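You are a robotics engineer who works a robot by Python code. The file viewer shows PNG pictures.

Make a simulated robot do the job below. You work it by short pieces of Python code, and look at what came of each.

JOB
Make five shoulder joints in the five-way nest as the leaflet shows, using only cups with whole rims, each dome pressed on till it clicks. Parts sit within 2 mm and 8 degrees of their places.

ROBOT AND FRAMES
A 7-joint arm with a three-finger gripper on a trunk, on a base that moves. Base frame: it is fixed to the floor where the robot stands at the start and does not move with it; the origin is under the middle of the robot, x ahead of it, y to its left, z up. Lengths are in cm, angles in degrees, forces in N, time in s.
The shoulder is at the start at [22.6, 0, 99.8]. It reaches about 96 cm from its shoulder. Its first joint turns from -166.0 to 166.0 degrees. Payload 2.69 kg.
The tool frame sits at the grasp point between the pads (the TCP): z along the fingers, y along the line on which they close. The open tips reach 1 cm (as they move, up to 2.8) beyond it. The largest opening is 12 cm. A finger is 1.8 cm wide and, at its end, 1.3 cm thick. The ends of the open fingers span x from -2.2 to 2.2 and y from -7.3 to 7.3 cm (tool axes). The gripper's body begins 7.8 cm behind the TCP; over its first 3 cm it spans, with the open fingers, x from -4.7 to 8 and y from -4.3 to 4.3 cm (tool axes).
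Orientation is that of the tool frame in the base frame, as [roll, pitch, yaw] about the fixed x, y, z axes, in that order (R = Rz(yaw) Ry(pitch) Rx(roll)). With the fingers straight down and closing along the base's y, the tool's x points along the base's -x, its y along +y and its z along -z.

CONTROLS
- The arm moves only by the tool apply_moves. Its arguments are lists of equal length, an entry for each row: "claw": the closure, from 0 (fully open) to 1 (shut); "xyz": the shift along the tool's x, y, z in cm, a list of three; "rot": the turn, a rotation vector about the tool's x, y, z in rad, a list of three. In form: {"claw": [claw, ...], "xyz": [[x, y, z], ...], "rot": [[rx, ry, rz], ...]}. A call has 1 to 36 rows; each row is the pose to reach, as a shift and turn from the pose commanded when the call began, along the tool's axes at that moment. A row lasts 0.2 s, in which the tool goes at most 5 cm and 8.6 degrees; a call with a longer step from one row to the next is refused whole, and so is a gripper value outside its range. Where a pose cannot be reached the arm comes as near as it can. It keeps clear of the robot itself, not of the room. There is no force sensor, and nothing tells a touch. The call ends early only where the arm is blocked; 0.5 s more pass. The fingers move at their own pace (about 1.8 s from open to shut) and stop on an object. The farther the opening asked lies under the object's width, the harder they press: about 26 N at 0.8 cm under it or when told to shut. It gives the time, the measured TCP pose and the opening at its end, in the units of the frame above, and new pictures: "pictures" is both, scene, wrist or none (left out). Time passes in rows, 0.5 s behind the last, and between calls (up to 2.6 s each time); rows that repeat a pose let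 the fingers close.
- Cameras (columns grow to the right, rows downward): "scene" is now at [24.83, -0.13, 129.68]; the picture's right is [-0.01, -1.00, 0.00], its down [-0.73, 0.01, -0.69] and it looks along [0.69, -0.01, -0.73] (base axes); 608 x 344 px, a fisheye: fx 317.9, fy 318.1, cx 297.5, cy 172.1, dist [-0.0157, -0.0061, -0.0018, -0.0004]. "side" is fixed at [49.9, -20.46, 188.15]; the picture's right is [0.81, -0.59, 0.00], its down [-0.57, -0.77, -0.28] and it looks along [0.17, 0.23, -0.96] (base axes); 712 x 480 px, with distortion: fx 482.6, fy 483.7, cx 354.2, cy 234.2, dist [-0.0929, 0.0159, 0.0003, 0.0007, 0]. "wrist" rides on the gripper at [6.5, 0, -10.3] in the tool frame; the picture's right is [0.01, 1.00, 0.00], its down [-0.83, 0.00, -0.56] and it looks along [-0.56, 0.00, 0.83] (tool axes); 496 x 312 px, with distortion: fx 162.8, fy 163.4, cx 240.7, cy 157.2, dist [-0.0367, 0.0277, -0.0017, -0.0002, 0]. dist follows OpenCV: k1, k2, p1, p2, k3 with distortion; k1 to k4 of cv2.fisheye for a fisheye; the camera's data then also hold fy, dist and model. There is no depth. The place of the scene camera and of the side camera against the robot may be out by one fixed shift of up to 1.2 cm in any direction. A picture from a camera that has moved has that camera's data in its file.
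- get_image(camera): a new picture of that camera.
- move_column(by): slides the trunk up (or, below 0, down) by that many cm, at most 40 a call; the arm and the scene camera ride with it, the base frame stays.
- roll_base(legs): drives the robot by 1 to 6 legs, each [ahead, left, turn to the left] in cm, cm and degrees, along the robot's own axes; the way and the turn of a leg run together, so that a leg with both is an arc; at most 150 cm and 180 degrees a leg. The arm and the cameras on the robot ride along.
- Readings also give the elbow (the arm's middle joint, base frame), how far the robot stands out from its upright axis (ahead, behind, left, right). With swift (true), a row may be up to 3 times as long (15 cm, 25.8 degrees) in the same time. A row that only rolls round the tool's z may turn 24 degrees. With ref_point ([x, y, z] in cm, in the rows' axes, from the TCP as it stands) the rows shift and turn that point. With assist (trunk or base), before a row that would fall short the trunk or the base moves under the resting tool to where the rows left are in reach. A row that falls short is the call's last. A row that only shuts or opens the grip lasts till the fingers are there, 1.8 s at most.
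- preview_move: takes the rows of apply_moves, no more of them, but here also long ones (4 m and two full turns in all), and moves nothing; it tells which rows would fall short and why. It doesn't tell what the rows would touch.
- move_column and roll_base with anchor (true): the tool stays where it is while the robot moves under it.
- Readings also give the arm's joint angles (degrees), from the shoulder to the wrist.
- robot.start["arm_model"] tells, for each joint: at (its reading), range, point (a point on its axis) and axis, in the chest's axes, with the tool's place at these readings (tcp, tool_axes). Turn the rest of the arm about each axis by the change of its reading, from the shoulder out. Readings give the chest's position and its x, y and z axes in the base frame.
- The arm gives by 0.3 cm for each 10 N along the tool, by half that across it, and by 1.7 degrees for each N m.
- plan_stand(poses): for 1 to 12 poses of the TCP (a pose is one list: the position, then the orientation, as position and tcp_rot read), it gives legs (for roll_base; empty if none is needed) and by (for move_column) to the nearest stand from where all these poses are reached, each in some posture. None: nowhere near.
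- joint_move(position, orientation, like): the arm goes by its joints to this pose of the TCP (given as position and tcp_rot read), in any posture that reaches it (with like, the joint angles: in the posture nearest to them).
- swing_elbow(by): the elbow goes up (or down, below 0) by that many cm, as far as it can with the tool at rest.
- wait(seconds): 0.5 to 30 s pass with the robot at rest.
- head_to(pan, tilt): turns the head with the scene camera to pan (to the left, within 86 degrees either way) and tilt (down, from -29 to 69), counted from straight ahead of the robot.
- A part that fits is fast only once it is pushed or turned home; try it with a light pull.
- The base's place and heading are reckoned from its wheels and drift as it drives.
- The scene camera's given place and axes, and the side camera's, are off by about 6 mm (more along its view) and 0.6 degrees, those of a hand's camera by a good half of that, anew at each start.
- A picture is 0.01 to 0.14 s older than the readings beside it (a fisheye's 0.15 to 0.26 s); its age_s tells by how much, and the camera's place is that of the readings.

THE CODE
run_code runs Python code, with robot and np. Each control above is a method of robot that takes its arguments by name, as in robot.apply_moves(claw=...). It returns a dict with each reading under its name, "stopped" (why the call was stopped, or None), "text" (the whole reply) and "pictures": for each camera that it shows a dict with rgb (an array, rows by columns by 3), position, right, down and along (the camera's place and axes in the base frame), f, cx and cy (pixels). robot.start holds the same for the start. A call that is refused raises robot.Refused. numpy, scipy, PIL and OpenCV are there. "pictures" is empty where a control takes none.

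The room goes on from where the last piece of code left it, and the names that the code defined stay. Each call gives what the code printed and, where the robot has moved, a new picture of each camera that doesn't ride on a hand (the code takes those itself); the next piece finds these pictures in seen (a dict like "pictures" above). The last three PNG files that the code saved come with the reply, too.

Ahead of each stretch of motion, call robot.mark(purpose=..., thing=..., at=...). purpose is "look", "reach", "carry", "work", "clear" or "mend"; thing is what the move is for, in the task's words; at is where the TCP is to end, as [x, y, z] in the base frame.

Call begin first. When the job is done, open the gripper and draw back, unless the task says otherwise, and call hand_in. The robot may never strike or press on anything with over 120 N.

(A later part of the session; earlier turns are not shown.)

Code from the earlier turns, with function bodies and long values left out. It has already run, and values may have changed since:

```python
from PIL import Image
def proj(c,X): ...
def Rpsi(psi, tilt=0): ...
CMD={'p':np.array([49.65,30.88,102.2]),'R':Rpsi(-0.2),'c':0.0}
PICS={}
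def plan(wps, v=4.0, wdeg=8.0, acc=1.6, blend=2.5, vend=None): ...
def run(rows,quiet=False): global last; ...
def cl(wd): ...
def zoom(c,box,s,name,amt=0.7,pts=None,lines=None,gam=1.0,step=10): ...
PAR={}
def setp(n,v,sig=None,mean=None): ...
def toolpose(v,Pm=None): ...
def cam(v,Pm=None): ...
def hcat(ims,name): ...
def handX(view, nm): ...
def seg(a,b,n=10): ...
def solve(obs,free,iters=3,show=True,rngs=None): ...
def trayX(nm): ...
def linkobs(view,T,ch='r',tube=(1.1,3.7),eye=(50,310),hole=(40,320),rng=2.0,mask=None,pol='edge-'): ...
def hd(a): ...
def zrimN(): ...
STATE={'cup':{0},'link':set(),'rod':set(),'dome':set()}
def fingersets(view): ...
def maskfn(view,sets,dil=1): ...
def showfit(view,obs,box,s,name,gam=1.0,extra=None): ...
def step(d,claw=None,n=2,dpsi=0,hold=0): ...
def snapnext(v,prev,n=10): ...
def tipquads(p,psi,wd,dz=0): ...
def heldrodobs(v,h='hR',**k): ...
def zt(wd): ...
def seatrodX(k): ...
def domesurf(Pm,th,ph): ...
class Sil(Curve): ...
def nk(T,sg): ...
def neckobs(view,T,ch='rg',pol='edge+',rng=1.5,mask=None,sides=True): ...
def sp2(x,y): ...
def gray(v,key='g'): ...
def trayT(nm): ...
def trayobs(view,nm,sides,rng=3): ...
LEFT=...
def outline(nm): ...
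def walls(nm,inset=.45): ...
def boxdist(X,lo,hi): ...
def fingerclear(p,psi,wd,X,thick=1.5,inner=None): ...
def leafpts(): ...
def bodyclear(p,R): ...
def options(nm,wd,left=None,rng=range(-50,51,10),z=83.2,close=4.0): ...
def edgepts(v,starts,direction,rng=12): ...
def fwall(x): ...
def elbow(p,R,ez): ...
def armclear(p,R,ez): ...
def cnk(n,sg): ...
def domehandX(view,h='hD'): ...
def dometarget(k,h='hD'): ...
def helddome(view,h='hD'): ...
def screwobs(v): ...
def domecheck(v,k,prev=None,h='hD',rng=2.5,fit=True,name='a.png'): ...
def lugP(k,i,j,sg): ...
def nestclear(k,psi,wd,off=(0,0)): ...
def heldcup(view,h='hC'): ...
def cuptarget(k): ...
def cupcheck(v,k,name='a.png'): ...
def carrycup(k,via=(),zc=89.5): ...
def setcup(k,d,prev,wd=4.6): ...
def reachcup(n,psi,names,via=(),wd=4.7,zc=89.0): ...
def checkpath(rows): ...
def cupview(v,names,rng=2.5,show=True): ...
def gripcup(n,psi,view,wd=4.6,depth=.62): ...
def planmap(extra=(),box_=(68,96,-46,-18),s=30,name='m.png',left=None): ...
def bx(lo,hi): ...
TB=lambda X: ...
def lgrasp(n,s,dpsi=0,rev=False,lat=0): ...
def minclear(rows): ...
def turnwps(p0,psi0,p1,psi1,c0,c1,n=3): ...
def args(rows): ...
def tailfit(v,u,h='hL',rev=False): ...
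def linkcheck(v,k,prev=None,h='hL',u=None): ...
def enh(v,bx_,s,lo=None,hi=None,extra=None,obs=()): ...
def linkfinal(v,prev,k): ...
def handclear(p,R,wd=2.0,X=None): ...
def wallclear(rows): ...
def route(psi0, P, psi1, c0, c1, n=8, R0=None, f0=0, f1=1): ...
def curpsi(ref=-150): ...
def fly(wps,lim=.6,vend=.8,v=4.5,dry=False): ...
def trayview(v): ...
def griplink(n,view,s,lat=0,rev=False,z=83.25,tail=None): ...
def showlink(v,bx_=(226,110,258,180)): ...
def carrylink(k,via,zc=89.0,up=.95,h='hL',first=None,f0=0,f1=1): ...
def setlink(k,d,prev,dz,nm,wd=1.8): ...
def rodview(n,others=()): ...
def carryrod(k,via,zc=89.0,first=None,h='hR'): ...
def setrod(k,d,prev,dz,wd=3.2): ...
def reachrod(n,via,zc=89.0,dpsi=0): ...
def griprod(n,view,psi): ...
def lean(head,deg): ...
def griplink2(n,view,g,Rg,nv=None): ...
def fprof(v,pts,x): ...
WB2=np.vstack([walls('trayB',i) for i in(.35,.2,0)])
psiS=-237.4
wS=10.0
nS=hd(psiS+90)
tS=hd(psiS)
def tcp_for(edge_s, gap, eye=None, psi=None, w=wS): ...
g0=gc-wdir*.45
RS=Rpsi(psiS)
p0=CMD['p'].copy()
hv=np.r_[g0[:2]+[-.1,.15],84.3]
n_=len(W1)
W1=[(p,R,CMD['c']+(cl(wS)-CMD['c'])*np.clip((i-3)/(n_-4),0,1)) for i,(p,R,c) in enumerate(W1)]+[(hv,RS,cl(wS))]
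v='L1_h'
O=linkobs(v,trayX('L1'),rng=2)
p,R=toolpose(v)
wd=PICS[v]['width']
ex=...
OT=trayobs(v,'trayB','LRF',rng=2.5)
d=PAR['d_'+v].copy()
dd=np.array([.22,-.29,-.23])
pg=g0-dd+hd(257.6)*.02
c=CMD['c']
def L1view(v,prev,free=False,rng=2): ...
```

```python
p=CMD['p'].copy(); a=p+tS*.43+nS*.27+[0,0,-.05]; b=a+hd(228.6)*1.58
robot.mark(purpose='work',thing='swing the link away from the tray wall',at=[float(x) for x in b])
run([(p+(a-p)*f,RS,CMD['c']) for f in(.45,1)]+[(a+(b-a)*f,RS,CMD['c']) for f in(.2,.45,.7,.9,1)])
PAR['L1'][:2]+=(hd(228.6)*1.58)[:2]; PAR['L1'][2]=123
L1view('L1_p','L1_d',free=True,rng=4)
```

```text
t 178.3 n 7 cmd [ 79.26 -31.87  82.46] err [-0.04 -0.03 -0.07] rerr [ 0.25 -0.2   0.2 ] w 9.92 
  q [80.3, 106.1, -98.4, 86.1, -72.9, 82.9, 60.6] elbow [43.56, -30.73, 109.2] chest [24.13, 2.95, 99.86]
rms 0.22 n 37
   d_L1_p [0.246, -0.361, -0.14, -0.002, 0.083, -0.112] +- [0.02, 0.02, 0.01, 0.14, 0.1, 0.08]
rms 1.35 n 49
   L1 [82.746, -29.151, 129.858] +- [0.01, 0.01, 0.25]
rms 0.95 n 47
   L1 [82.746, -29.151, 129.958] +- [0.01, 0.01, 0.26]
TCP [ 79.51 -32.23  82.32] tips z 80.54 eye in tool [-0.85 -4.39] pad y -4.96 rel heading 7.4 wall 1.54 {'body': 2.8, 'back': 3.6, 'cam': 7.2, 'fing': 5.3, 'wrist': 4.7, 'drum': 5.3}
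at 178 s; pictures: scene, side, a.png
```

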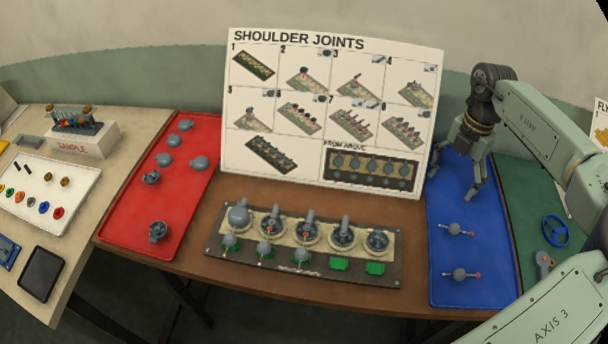

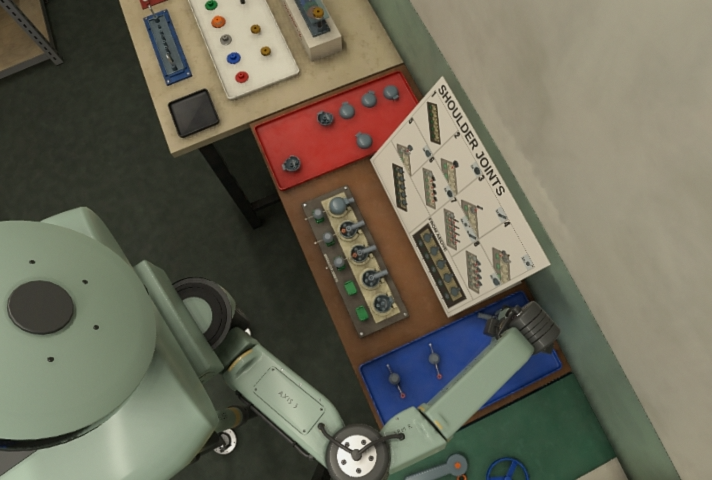

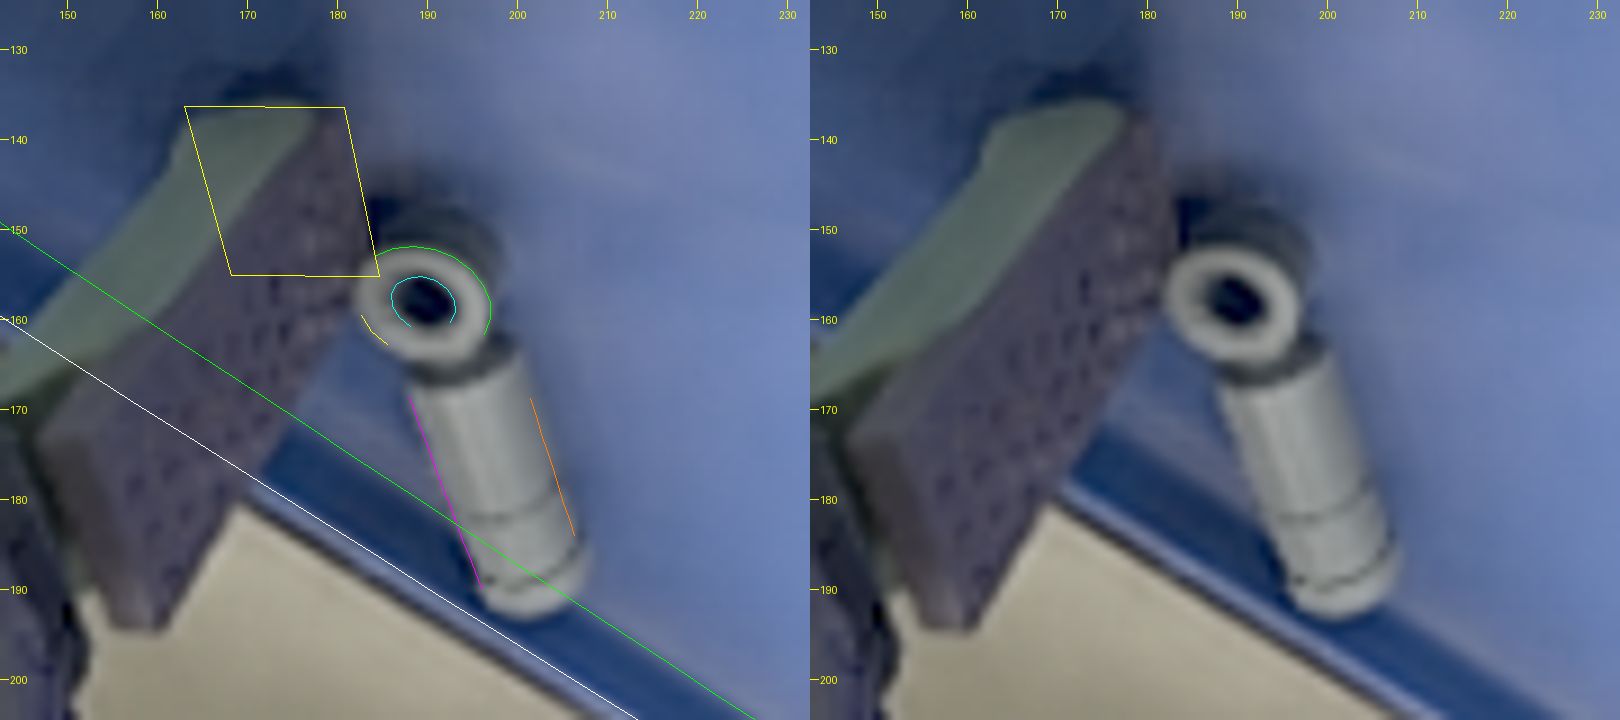

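```python
p=CMD['p'].copy(); c=CMD['c']; rows=[(p-nS*.13+tS*.2,RS,c),(p-nS*.15+tS*.8,RS,c),(p-nS*.1+tS*1.45,RS,c),(p+nS*.03+tS*1.85,RS,c),(p+nS*.17+tS*2.03,RS,c)]
q=rows[-1][0]; ws=[9.5,9.0,8.4,7.7,6.9,6.0,5.1,4.2,3.5,3.2]
for i,w_ in enumerate(ws):
    wl=(w_+ws[min(i+1,len(ws)-1)])/2; rows.append((q+nS*.04*min(i+1,4)+[0,0,zt(wl)-zt(9.92)-.03*(i>5)],RS,cl(w_)))
dv=PAR['d_L1_p'][:3]
print([round(fingerclear(r[0]+dv,psiS,12*(1-r[2]),WB2,1.3),2) for r in rows[:7]],minclear([(r[0]+dv,r[1],r[2]) for r in rows]))
robot.mark(purpose='reach',thing='link',at=[float(x) for x in rows[-1][0]])
run(rows)
v='L1_q'; snapnext(v,'L1_p',10); zoom(PICS[v],(190,90,300,200),8,'a.png',gam=.6)
```

```text
{'body': 1.5, 'back': 2.8, 'cam': 5.9, 'fing': 3.1, 'wrist': 3.7, 'drum': 5.1, 'arm': 6.3, 'bw': 7.1}
[np.float64(1.28), np.float64(0.84), np.float64(0.41), np.float64(0.22), np.float64(0.19), np.float64(0.4), np.float64(0.6)] 1.5
t 182.1 n 15 cmd [ 77.89 -30.34  83.46] err [-0.01 -0.06  0.07] rerr [ 0.11 -0.17  0.1 ] w 3.19 
  q [82.7, 107.8, -97.1, 91.3, -72.2, 82.6, 63.4] elbow [41.85, -30.61, 110.43] chest [24.14, 2.96, 99.86]
at 182 s; pictures: scene, side, a.png
```

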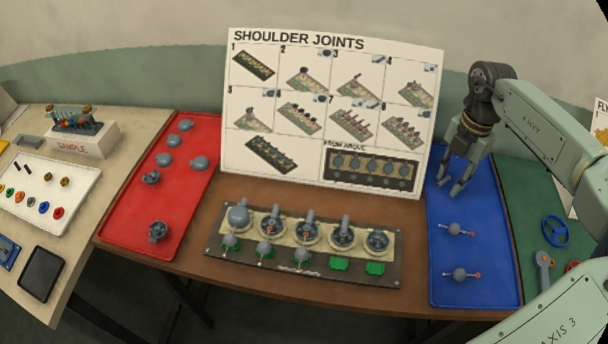

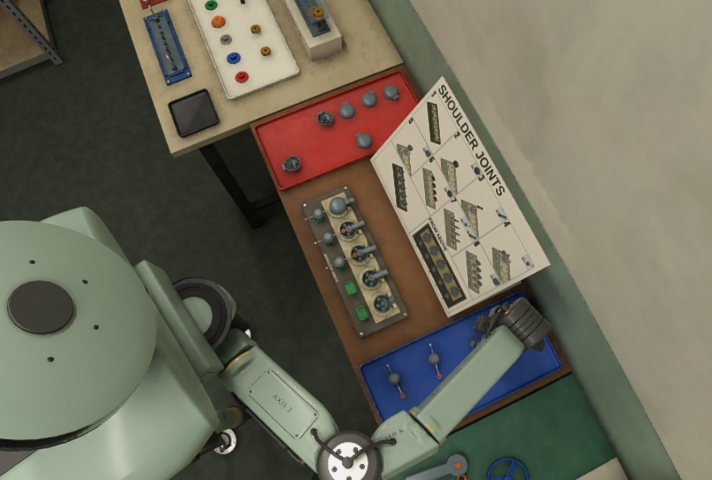

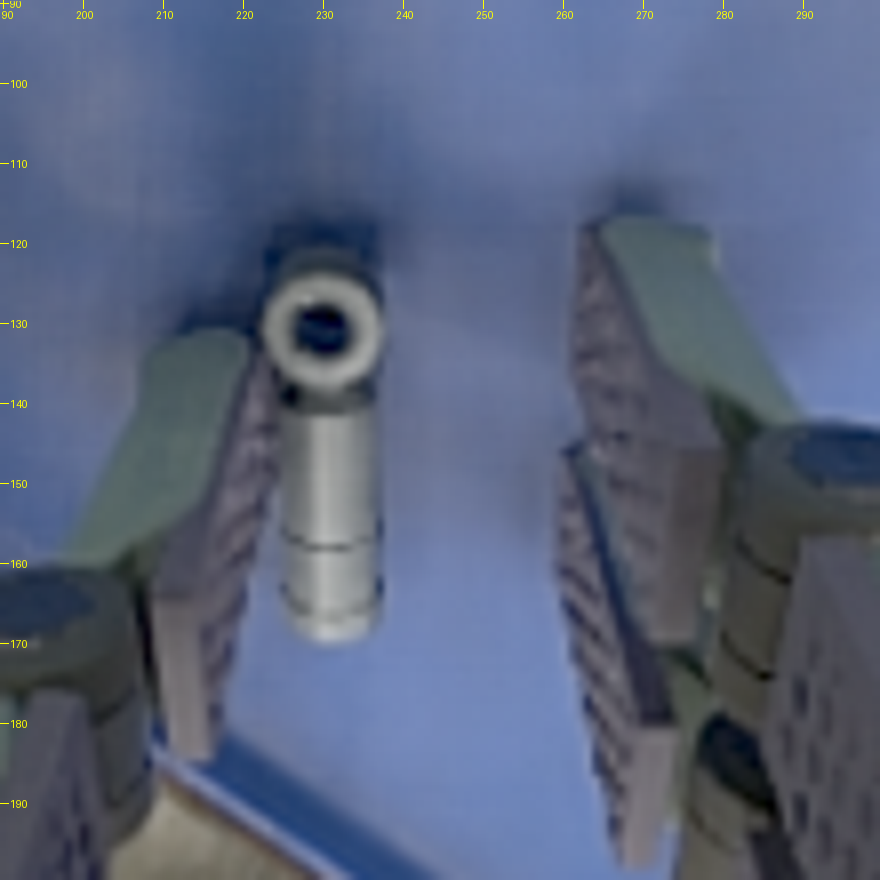

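```python
setp('d_L1_q',PAR['d_L1_q'],[.12]*3+[.15]*3); solve(trayobs('L1_q','trayB','LRF',rng=2.5),['d_L1_q']); p,R=toolpose('L1_q'); print(p)
dz=83.26-p[2]; pg=CMD['p']+[0,0,np.clip(dz,-.1,.05)]
run([(pg,RS,cl(2.4)),(pg,RS,cl(1.6)),(pg,RS,cl(.4))])
v='L1_g'; snapnext(v,'L1_q',24); solve(trayobs(v,'trayB','LRF',rng=2.5),['d_'+v]); p,R=toolpose(v); print(p); LEFT.discard('L1')
setp('hL',[-1.2,0,80.22-p[2],0,0,0],[.2,.04,.04,1.5,1,1.5])
O=linkobs(v,handX(v,'hL'),eye=(40,320),tube=None); solve(O,['hL']); showlink(v)
```

```text
rms 0.15 n 30
   d_L1_q [0.225, -0.275, -0.138, -0.295, -0.089, -0.104] +- [0.03, 0.02, 0.02, 0.14, 0.11, 0.09]
[ 78.11 -30.61  83.32]
t 183.7 n 3 cmd [ 77.89 -30.34  83.4 ] err [-0.01 -0.06  0.09] rerr [ 0.02 -0.22  0.1 ] w 1.22 
  q [82.8, 107.8, -97.2, 91.3, -72.2, 82.5, 63.4] elbow [41.85, -30.61, 110.43] chest [24.14, 2.96, 99.86]
rms 0.2 n 27
   d_L1_g [0.207, -0.282, -0.094, -0.264, -0.144, -0.189] +- [0.03, 0.02, 0.02, 0.11, 0.09, 0.09]
[ 78.1  -30.62  83.3 ]
rms 1.43 n 27
   hL [-1.183, 0.0, -3.099, 0.219, 0.347, 0.112] +- [0.03, 0.02, 0.04, 1.26, 0.96, 1.49]
at 184 s; pictures: scene, side, b.png
```

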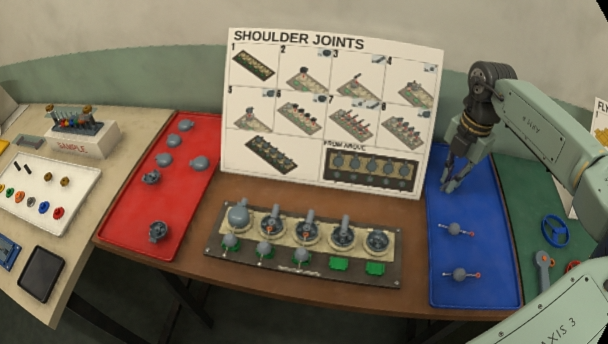

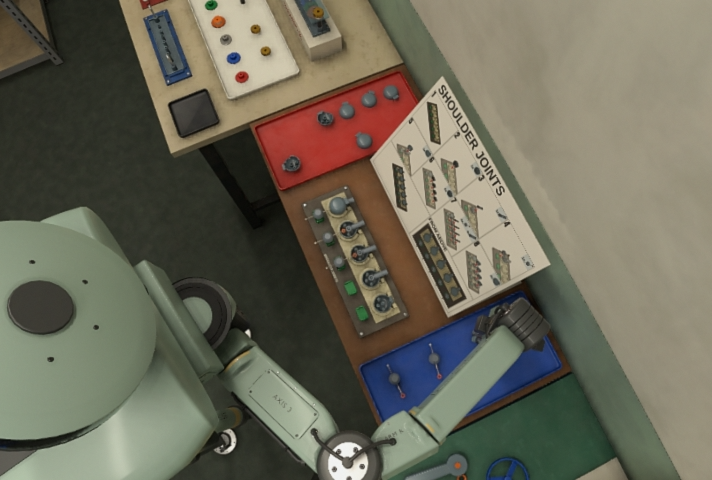

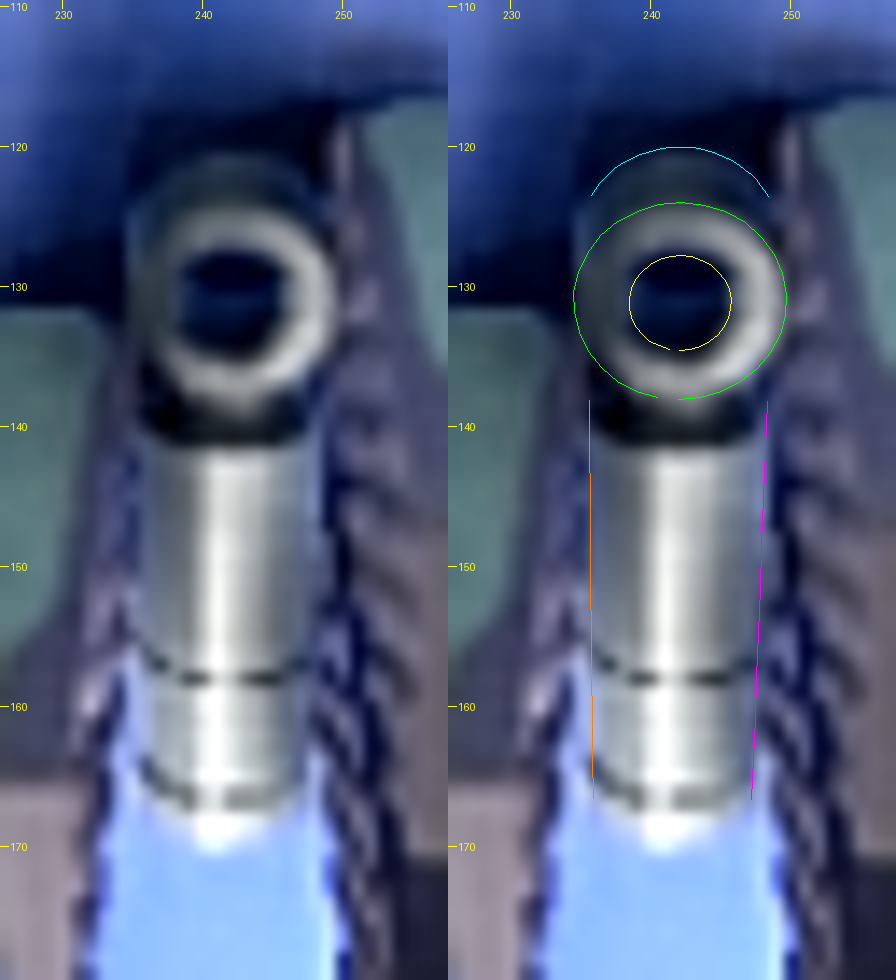

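```python
carrylink(4,[(71,-28.5)],zc=88.6,first=CMD['p']+[-.8,-.5,3.6])
d=linkcheck('K5_a',4); showlink('K5_a')
```

```text
[ 65.61 -11.75  86.97] -12.220117753739615
{'body': 1.8, 'back': 4.0, 'cam': 4.4, 'fing': 3.4, 'wrist': 4.4, 'drum': 6.4, 'arm': 7.6, 'bw': 9.2}
33 every row is in reach
t 190.7 n 33 cmd [ 65.59 -11.66  87.01] err [-0.11  0.1   0.09] rerr [-0.1   0.02  0.12] w 1.22 
  q [91.7, 99.1, -75.3, 131.1, -73.5, 95.0, -126.8] elbow [36.55, -32.69, 106.55] chest [24.13, 2.96, 99.89]
rms 0.63 n 186
   d_K5_a [0.027, -0.13, -0.071, -0.01, 0.285, 0.162] +- [0.02, 0.01, 0.02, 0.13, 0.16, 0.04]
pin - eye (base) [ 0.01  0.04 -0.67]  nest axes [ 0.    0.04 -0.67]
at 191 s; pictures: scene, side, a.png, b.png
```

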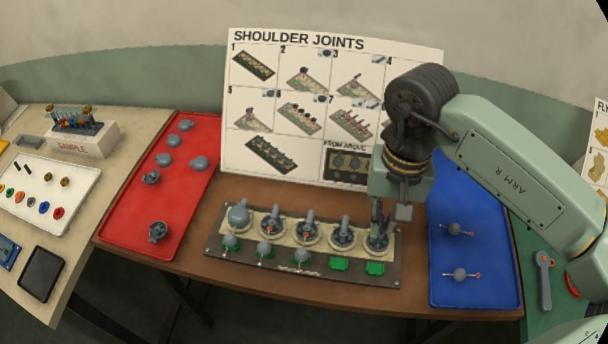

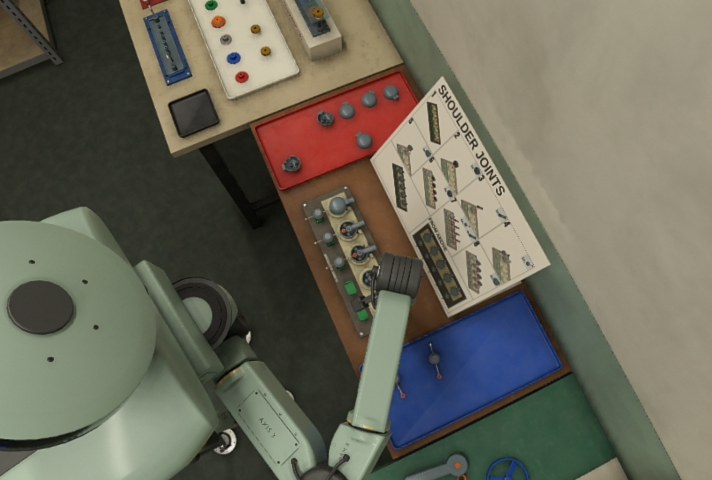

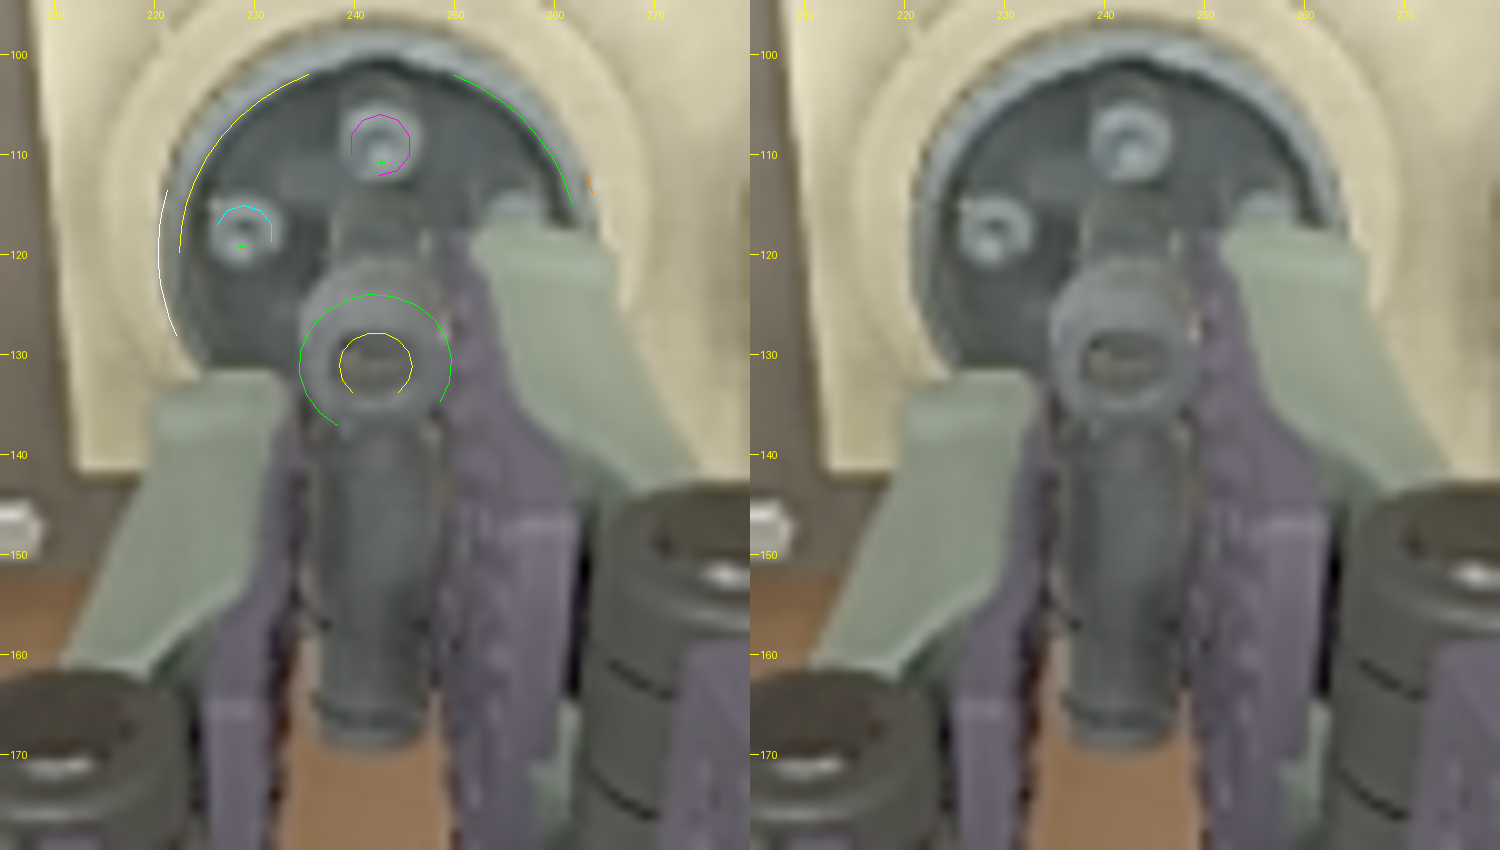

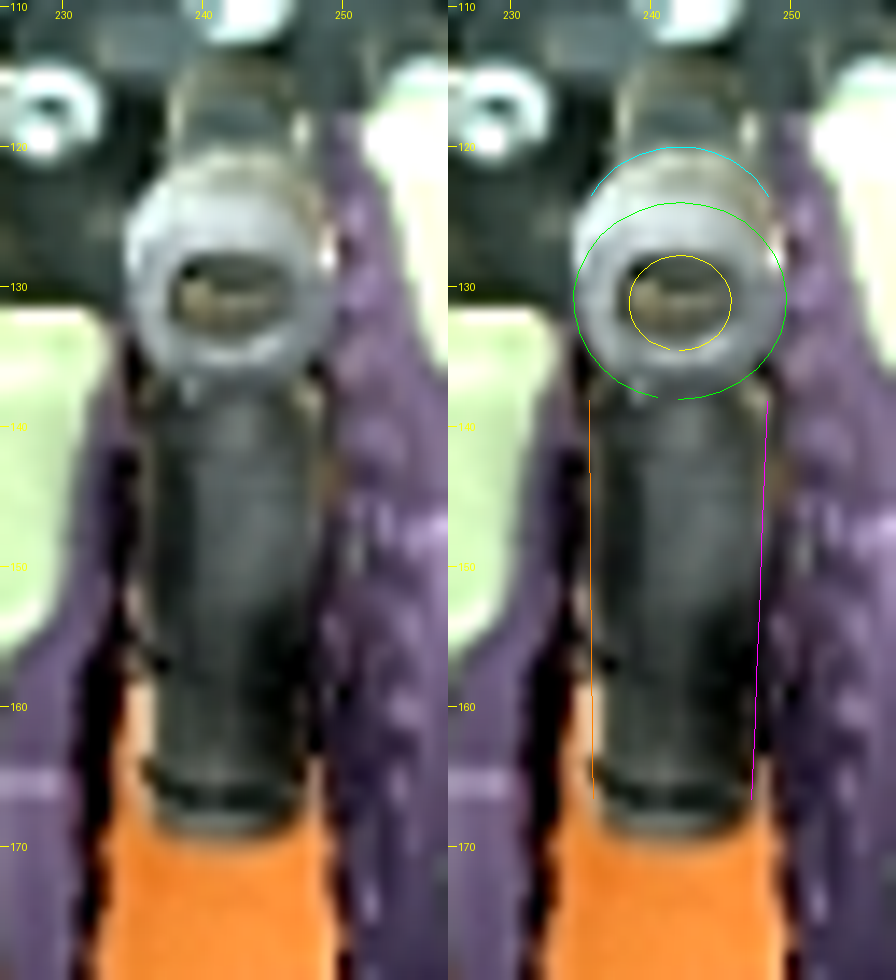

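```python
step([d[0]+.02,.6*d[1],-.35],n=2)
d=linkcheck('K5_b',4,'K5_a'); p,R=toolpose('K5_b'); dz=p[2]-zt(1.2)-zrimN()-.43; print(dz)
assert np.hypot(*d[:2])<.1
setlink(4,d*[.6,.6,1],'K5_b',dz,'K5')
```

```text
t 191.4 n 2 cmd [ 65.62 -11.64  86.66] err [ 0.06  0.02 -0.04] rerr [-0.08  0.12  0.12] w 1.22 
  q [91.5, 98.8, -75.8, 131.1, -74.0, 94.8, -126.8] elbow [36.94, -32.4, 106.39] chest [24.14, 2.95, 99.88]
rms 0.49 n 185
   d_K5_b [0.124, -0.152, -0.084, 0.05, 0.398, 0.227] +- [0.01, 0.01, 0.02, 0.09, 0.1, 0.03]
pin - eye (base) [-0.11  0.04 -0.31]  nest axes [-0.12  0.01 -0.31]
0.46626599646469175
Traceback (most recent call last):
  File "code142", line 3, in <module>
    assert np.hypot(*d[:2])<.1
           ^^^^^^^^^^^^^^^^^^^
AssertionError
at 191 s; pictures: scene, side, a.png
```

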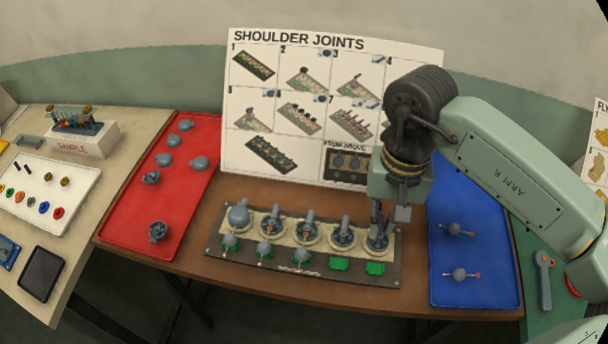

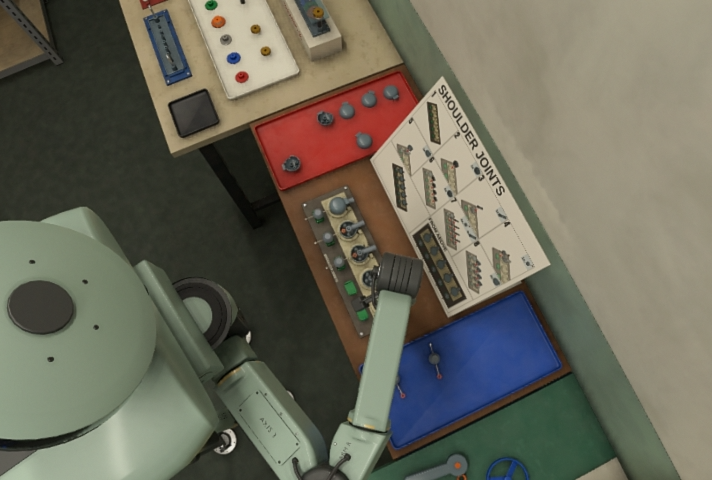

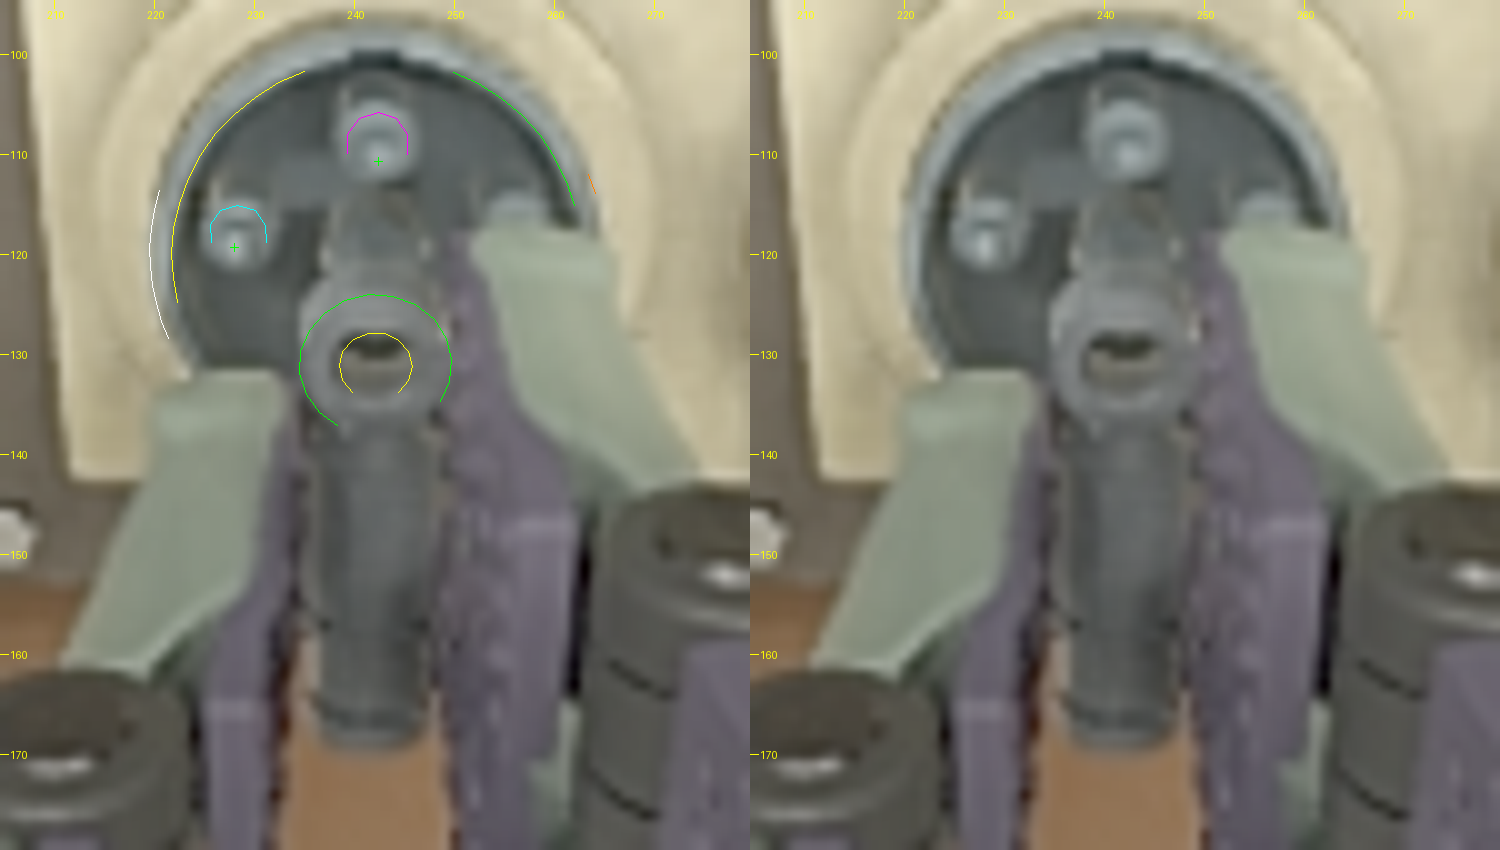

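```python
def setlink(k,d,prev,dz,nm,wd=1.8,fs=(.08,.35,.7,1)):
    p=CMD['p']+[d[0],d[1],0]; R=CMD['R']; cg=CMD['c']
    run([(p+[0,0,-dz*f],R,cg) for f in fs])
    v=nm+'_c'; d=linkcheck(v,k,prev); Image.open('a.png').save('c.png'); pp,_=toolpose(v); print('tips over rim',pp[2]-zt(1.2)-zrimN())
    assert np.hypot(*d[:2])<.11 and abs(PAR['d_'+v][2]-PAR['d_'+prev][2])<.1
    robot.mark(purpose='clear',thing='link',at=[float(x) for x in CMD['p']])
    run([(CMD['p'],CMD['R'],cl(wd))]); STATE['link'].add(k); linkfinal(nm+'_o',v,k)
setlink(4,d*[.75,.6,1],'K5_b',dz+.02,'K5')
```

```text
t 192.4 n 4 cmd [ 65.54 -11.62  86.17] err [-0.03 -0.01  0.03] rerr [-0.08  0.12  0.12] w 1.22 
  q [91.7, 98.5, -76.4, 131.5, -74.6, 94.5, -126.7] elbow [36.18, -32.9, 105.83] chest [24.14, 2.96, 99.89]
rms 0.49 n 182
   d_K5_c [0.111, -0.172, -0.054, -0.022, 0.508, 0.242] +- [0.01, 0.01, 0.02, 0.09, 0.1, 0.03]
pin - eye (base) [-0.01  0.04  0.15]  nest axes [-0.02  0.04  0.15]
tips over rim 0.4402409466261332
t 193.0 n 1 cmd [ 65.54 -11.62  86.17] err [-0.04 -0.01  0.03] rerr [-0.08  0.12  0.12] w 1.84 
  q [91.7, 98.5, -76.4, 131.5, -74.6, 94.5, -126.7] elbow [36.18, -32.9, 105.83] chest [24.14, 2.96, 99.89]
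rms 0.54 n 174
   d_K5_o [0.105, -0.175, -0.06, 0.004, 0.546, 0.242] +- [0.01, 0.01, 0.02, 0.09, 0.1, 0.04]
   seat4 [0.031, 0.045, -0.003, 0.313, -0.106, 1.294] +- [0.01, 0.01, 0.03, 0.86, 0.94, 0.69]
rms 1.05 n 50
   sl4 [-0.016, 0.017, 0.189, 1.568, -2.232, -2.009] +- [0.04, 0.02, 0.09, 2.56, 2.16, 0.25]
at 193 s; pictures: scene, side, c.png, a.png
```

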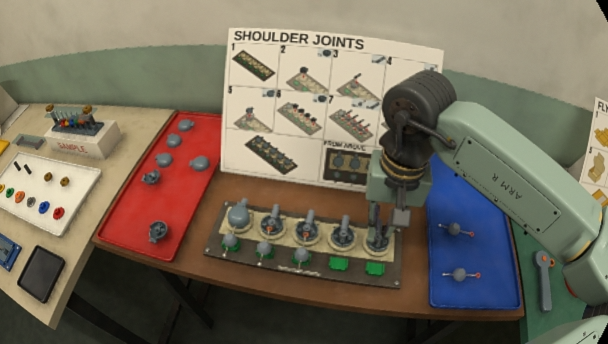

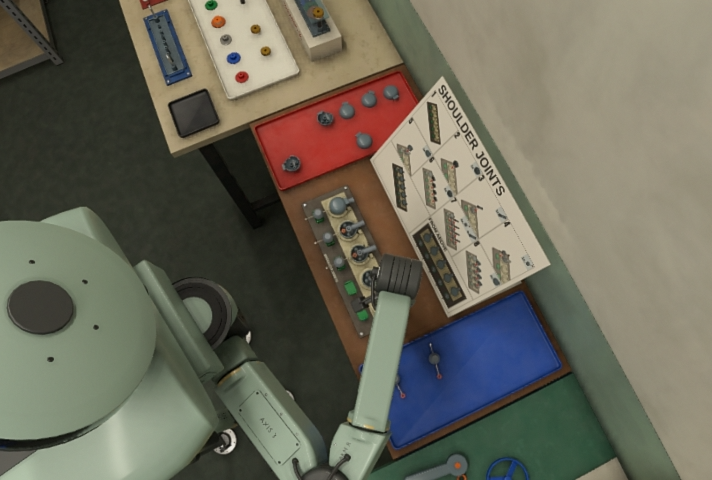

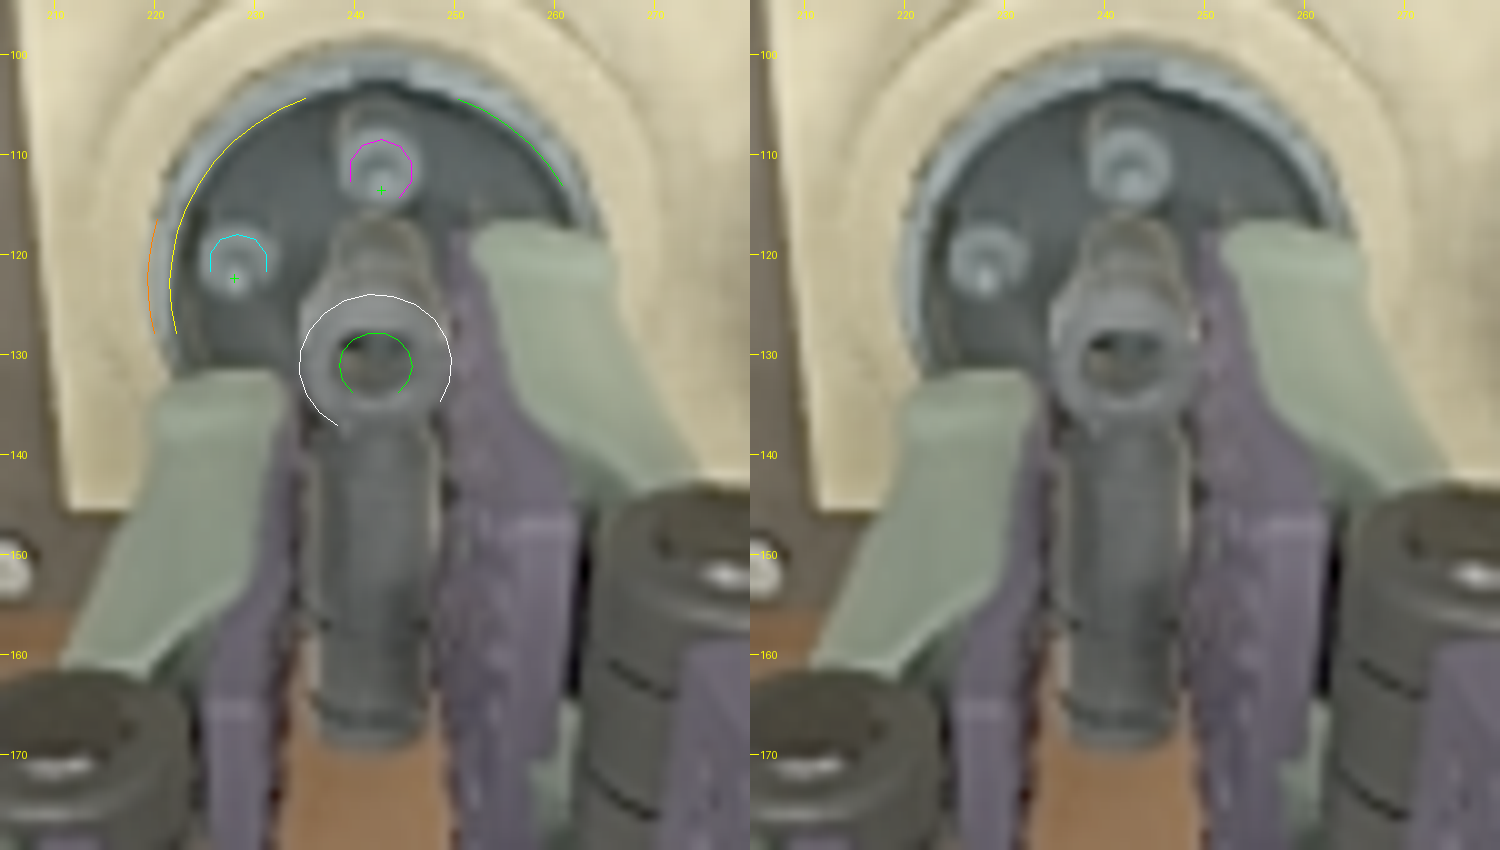

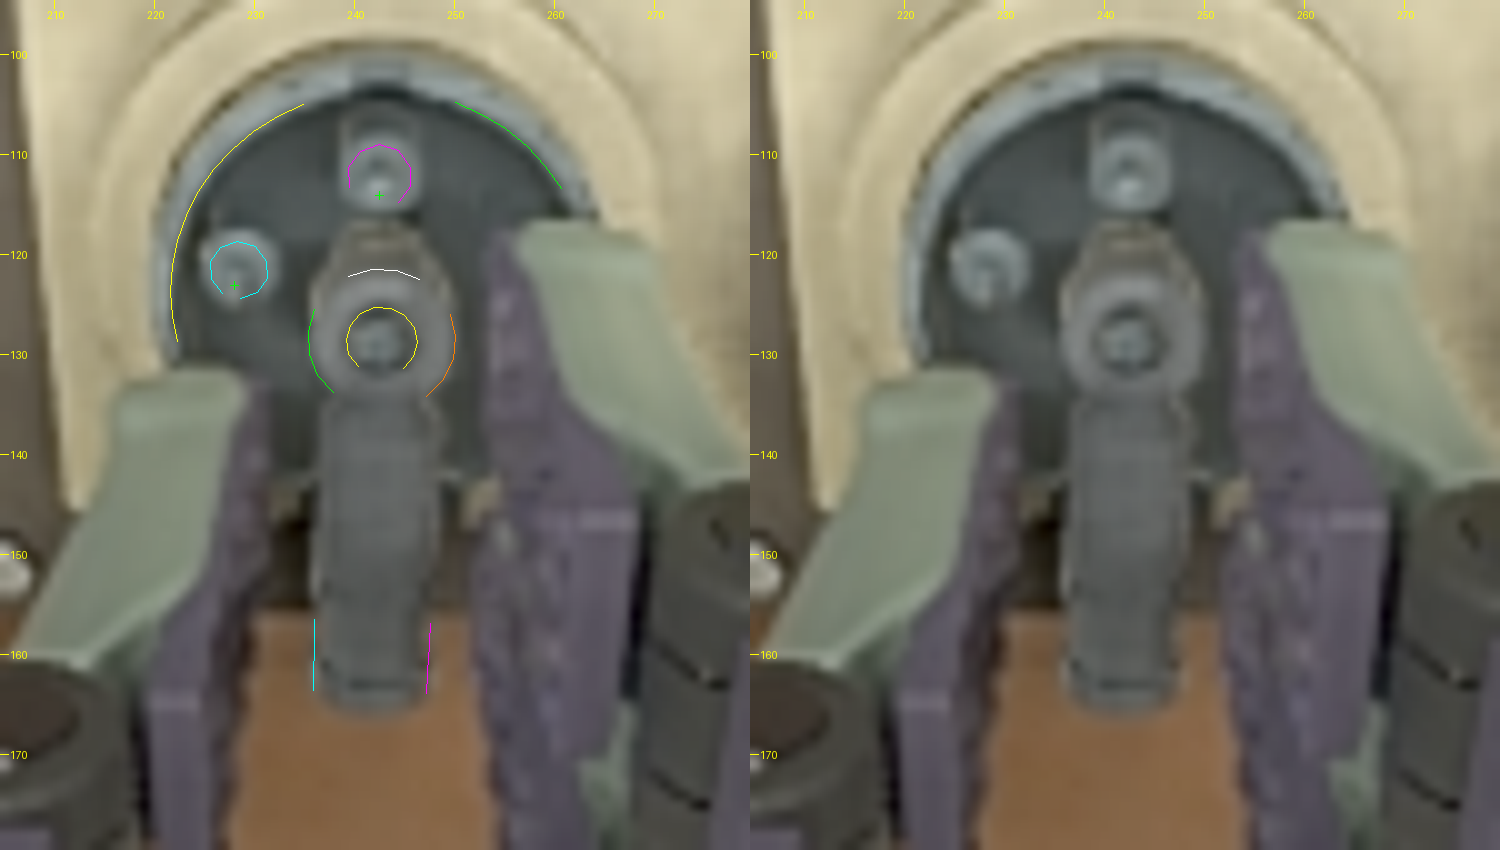

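```python
def fly(wps,lim=.6,vend=.8,v=4.5,dry=False):
    rows=plan(wps,v=v,wdeg=8.45,vend=vend); mc=minclear(rows); t=robot.preview_move(**args(rows[:36]))['text']; print(len(rows),t)
    if dry: return rows
    assert mc>=lim and 'every' in t
    if len(rows)>36: run(rows[:-4],quiet=True); run(rows[-4:])
    else: run(rows)
n='R1'; psi=PAR[n][2]-180; g=np.r_[PAR[n][:2],83.68]; hv=np.r_[g[:2]+[-.1,.25],86.0]; p0=CMD['p'].copy(); c0=CMD['c']
X=outline('R2'); print(psi,fingerclear(g,psi,3.2,X),fingerclear(g,psi,3.2,WB2,1.35))
wps=[(p0+[0,0,1.7],CMD['R'],c0)]+route(curpsi(-100),[p0+[0,0,1.7],[64.5,-13.5,89],[57.3,-25,88],hv+[0,0,.6]],psi,c0,cl(3.2),n=10)[1:]+[(hv,Rpsi(psi),cl(3.2))]
rows=fly(wps,dry=True); print([ (np.round(r[0],1).tolist()) for r in rows[:6]])
```

```text
-280.8318192372793 5.427569689635394 2.887051435310875
{'body': 13.6, 'back': 12.7, 'cam': 13.5, 'fing': 9.6, 'wrist': 15.6, 'drum': 19.2, 'arm': 20.4, 'bw': 27.1}
37 every row is in reach
[[65.5, -11.6, 87.0], [65.5, -11.8, 88.0], [65.3, -12.1, 88.2], [65.0, -12.6, 88.4], [64.8, -13.0, 88.7], [64.5, -13.4, 88.9]]
at 193 s; pictures: scene, side
```

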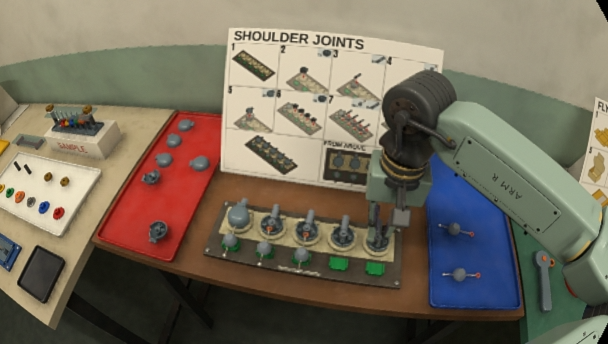

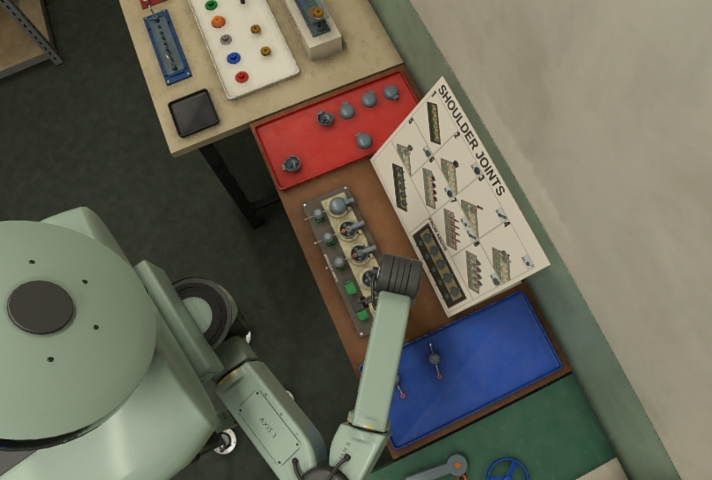

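```python
robot.mark(purpose='reach',thing='ball rod',at=[float(x) for x in g]); fly(wps,vend=1.5)
rodview('R1',['R2'])
```

```text
{'body': 13.6, 'back': 12.7, 'cam': 13.5, 'fing': 9.6, 'wrist': 15.6, 'drum': 19.2, 'arm': 20.4, 'bw': 27.1}
36 every row is in reach
t 200.5 n 36 cmd [ 56.59 -25.68  86.  ] err [-0.02  0.01 -0.09] rerr [ 0.26 -0.25  0.13] w 3.15 
  q [118.9, 106.5, -81.3, 128.6, -71.6, 86.1, 111.0] elbow [20.36, -28.7, 110.51] chest [24.15, 2.95, 99.89]
[ 0.01 -0.31 -0.26 -0.08 -0.15 -0.05]
rms 1.06 n 150
   d_R1_h [0.046, -0.275, -0.25, 0.297, -0.255, -0.255] +- [0.03, 0.03, 0.03, 0.2, 0.17, 0.13]
   R1 [56.693, -25.914, -100.179] +- [0.02, 0.02, 0.19]
at 201 s; pictures: scene, side, a.png
```

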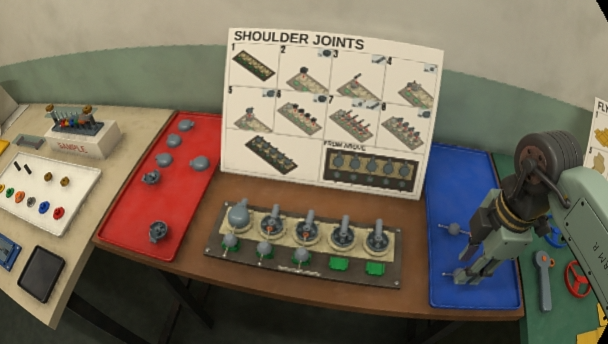

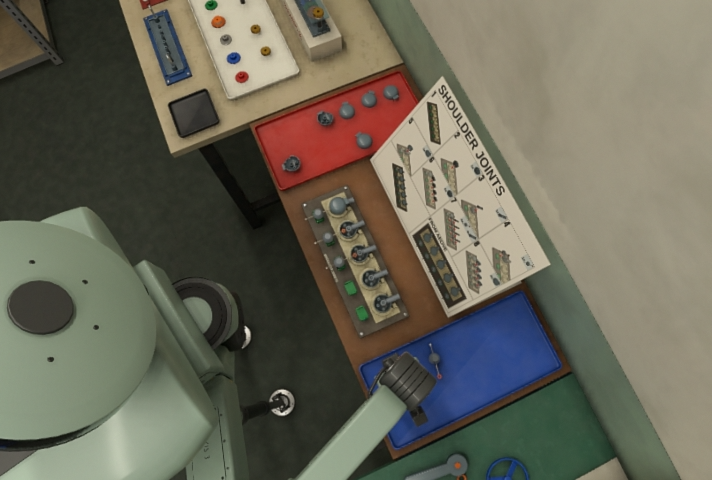

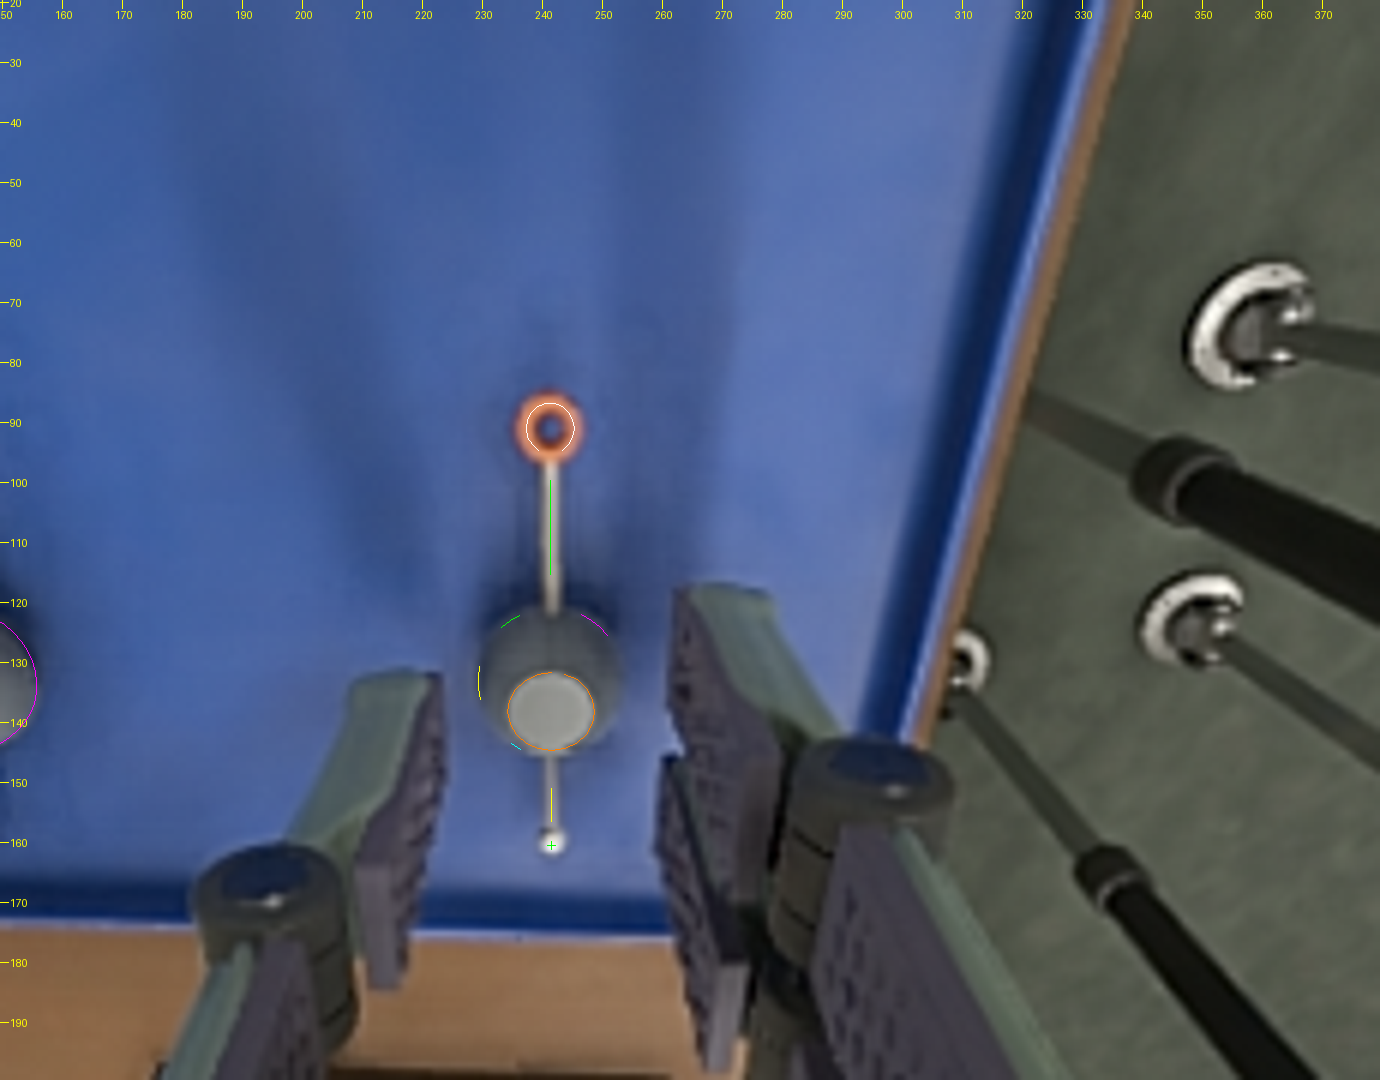

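```python
PAR['d_R1_h'][2]+=.04
griprod('R1','R1_h',psi)
v='R1_g'; solve(heldrodobs(v),['hR'])
```

```text
[ 56.69 -25.91  83.68] [ 56.65 -25.64  83.89]
t 203.0 n 6 cmd [ 56.65 -25.64  83.89] err [-0.01 -0.07 -0.1 ] rerr [ 0.16 -0.23  0.48] w 2.31 
  q [118.4, 105.3, -84.2, 129.3, -74.3, 84.4, 111.0] elbow [20.5, -28.97, 109.77] chest [24.14, 2.96, 99.89]
TCP [ 56.76 -25.97  83.73]
rms 0.87 n 24
   hR [0.002, 0.068, -2.348, 0.017, -0.63, 181.028] +- [0.02, 0.03, 0.03, 1.49, 0.97, 0.47]
rms 0.82 n 51
   hR [0.017, 0.055, -2.293, -0.915, -0.518, 180.864] +- [0.02, 0.01, 0.02, 0.63, 0.66, 0.15]
at 203 s; pictures: scene, side, a.png
```

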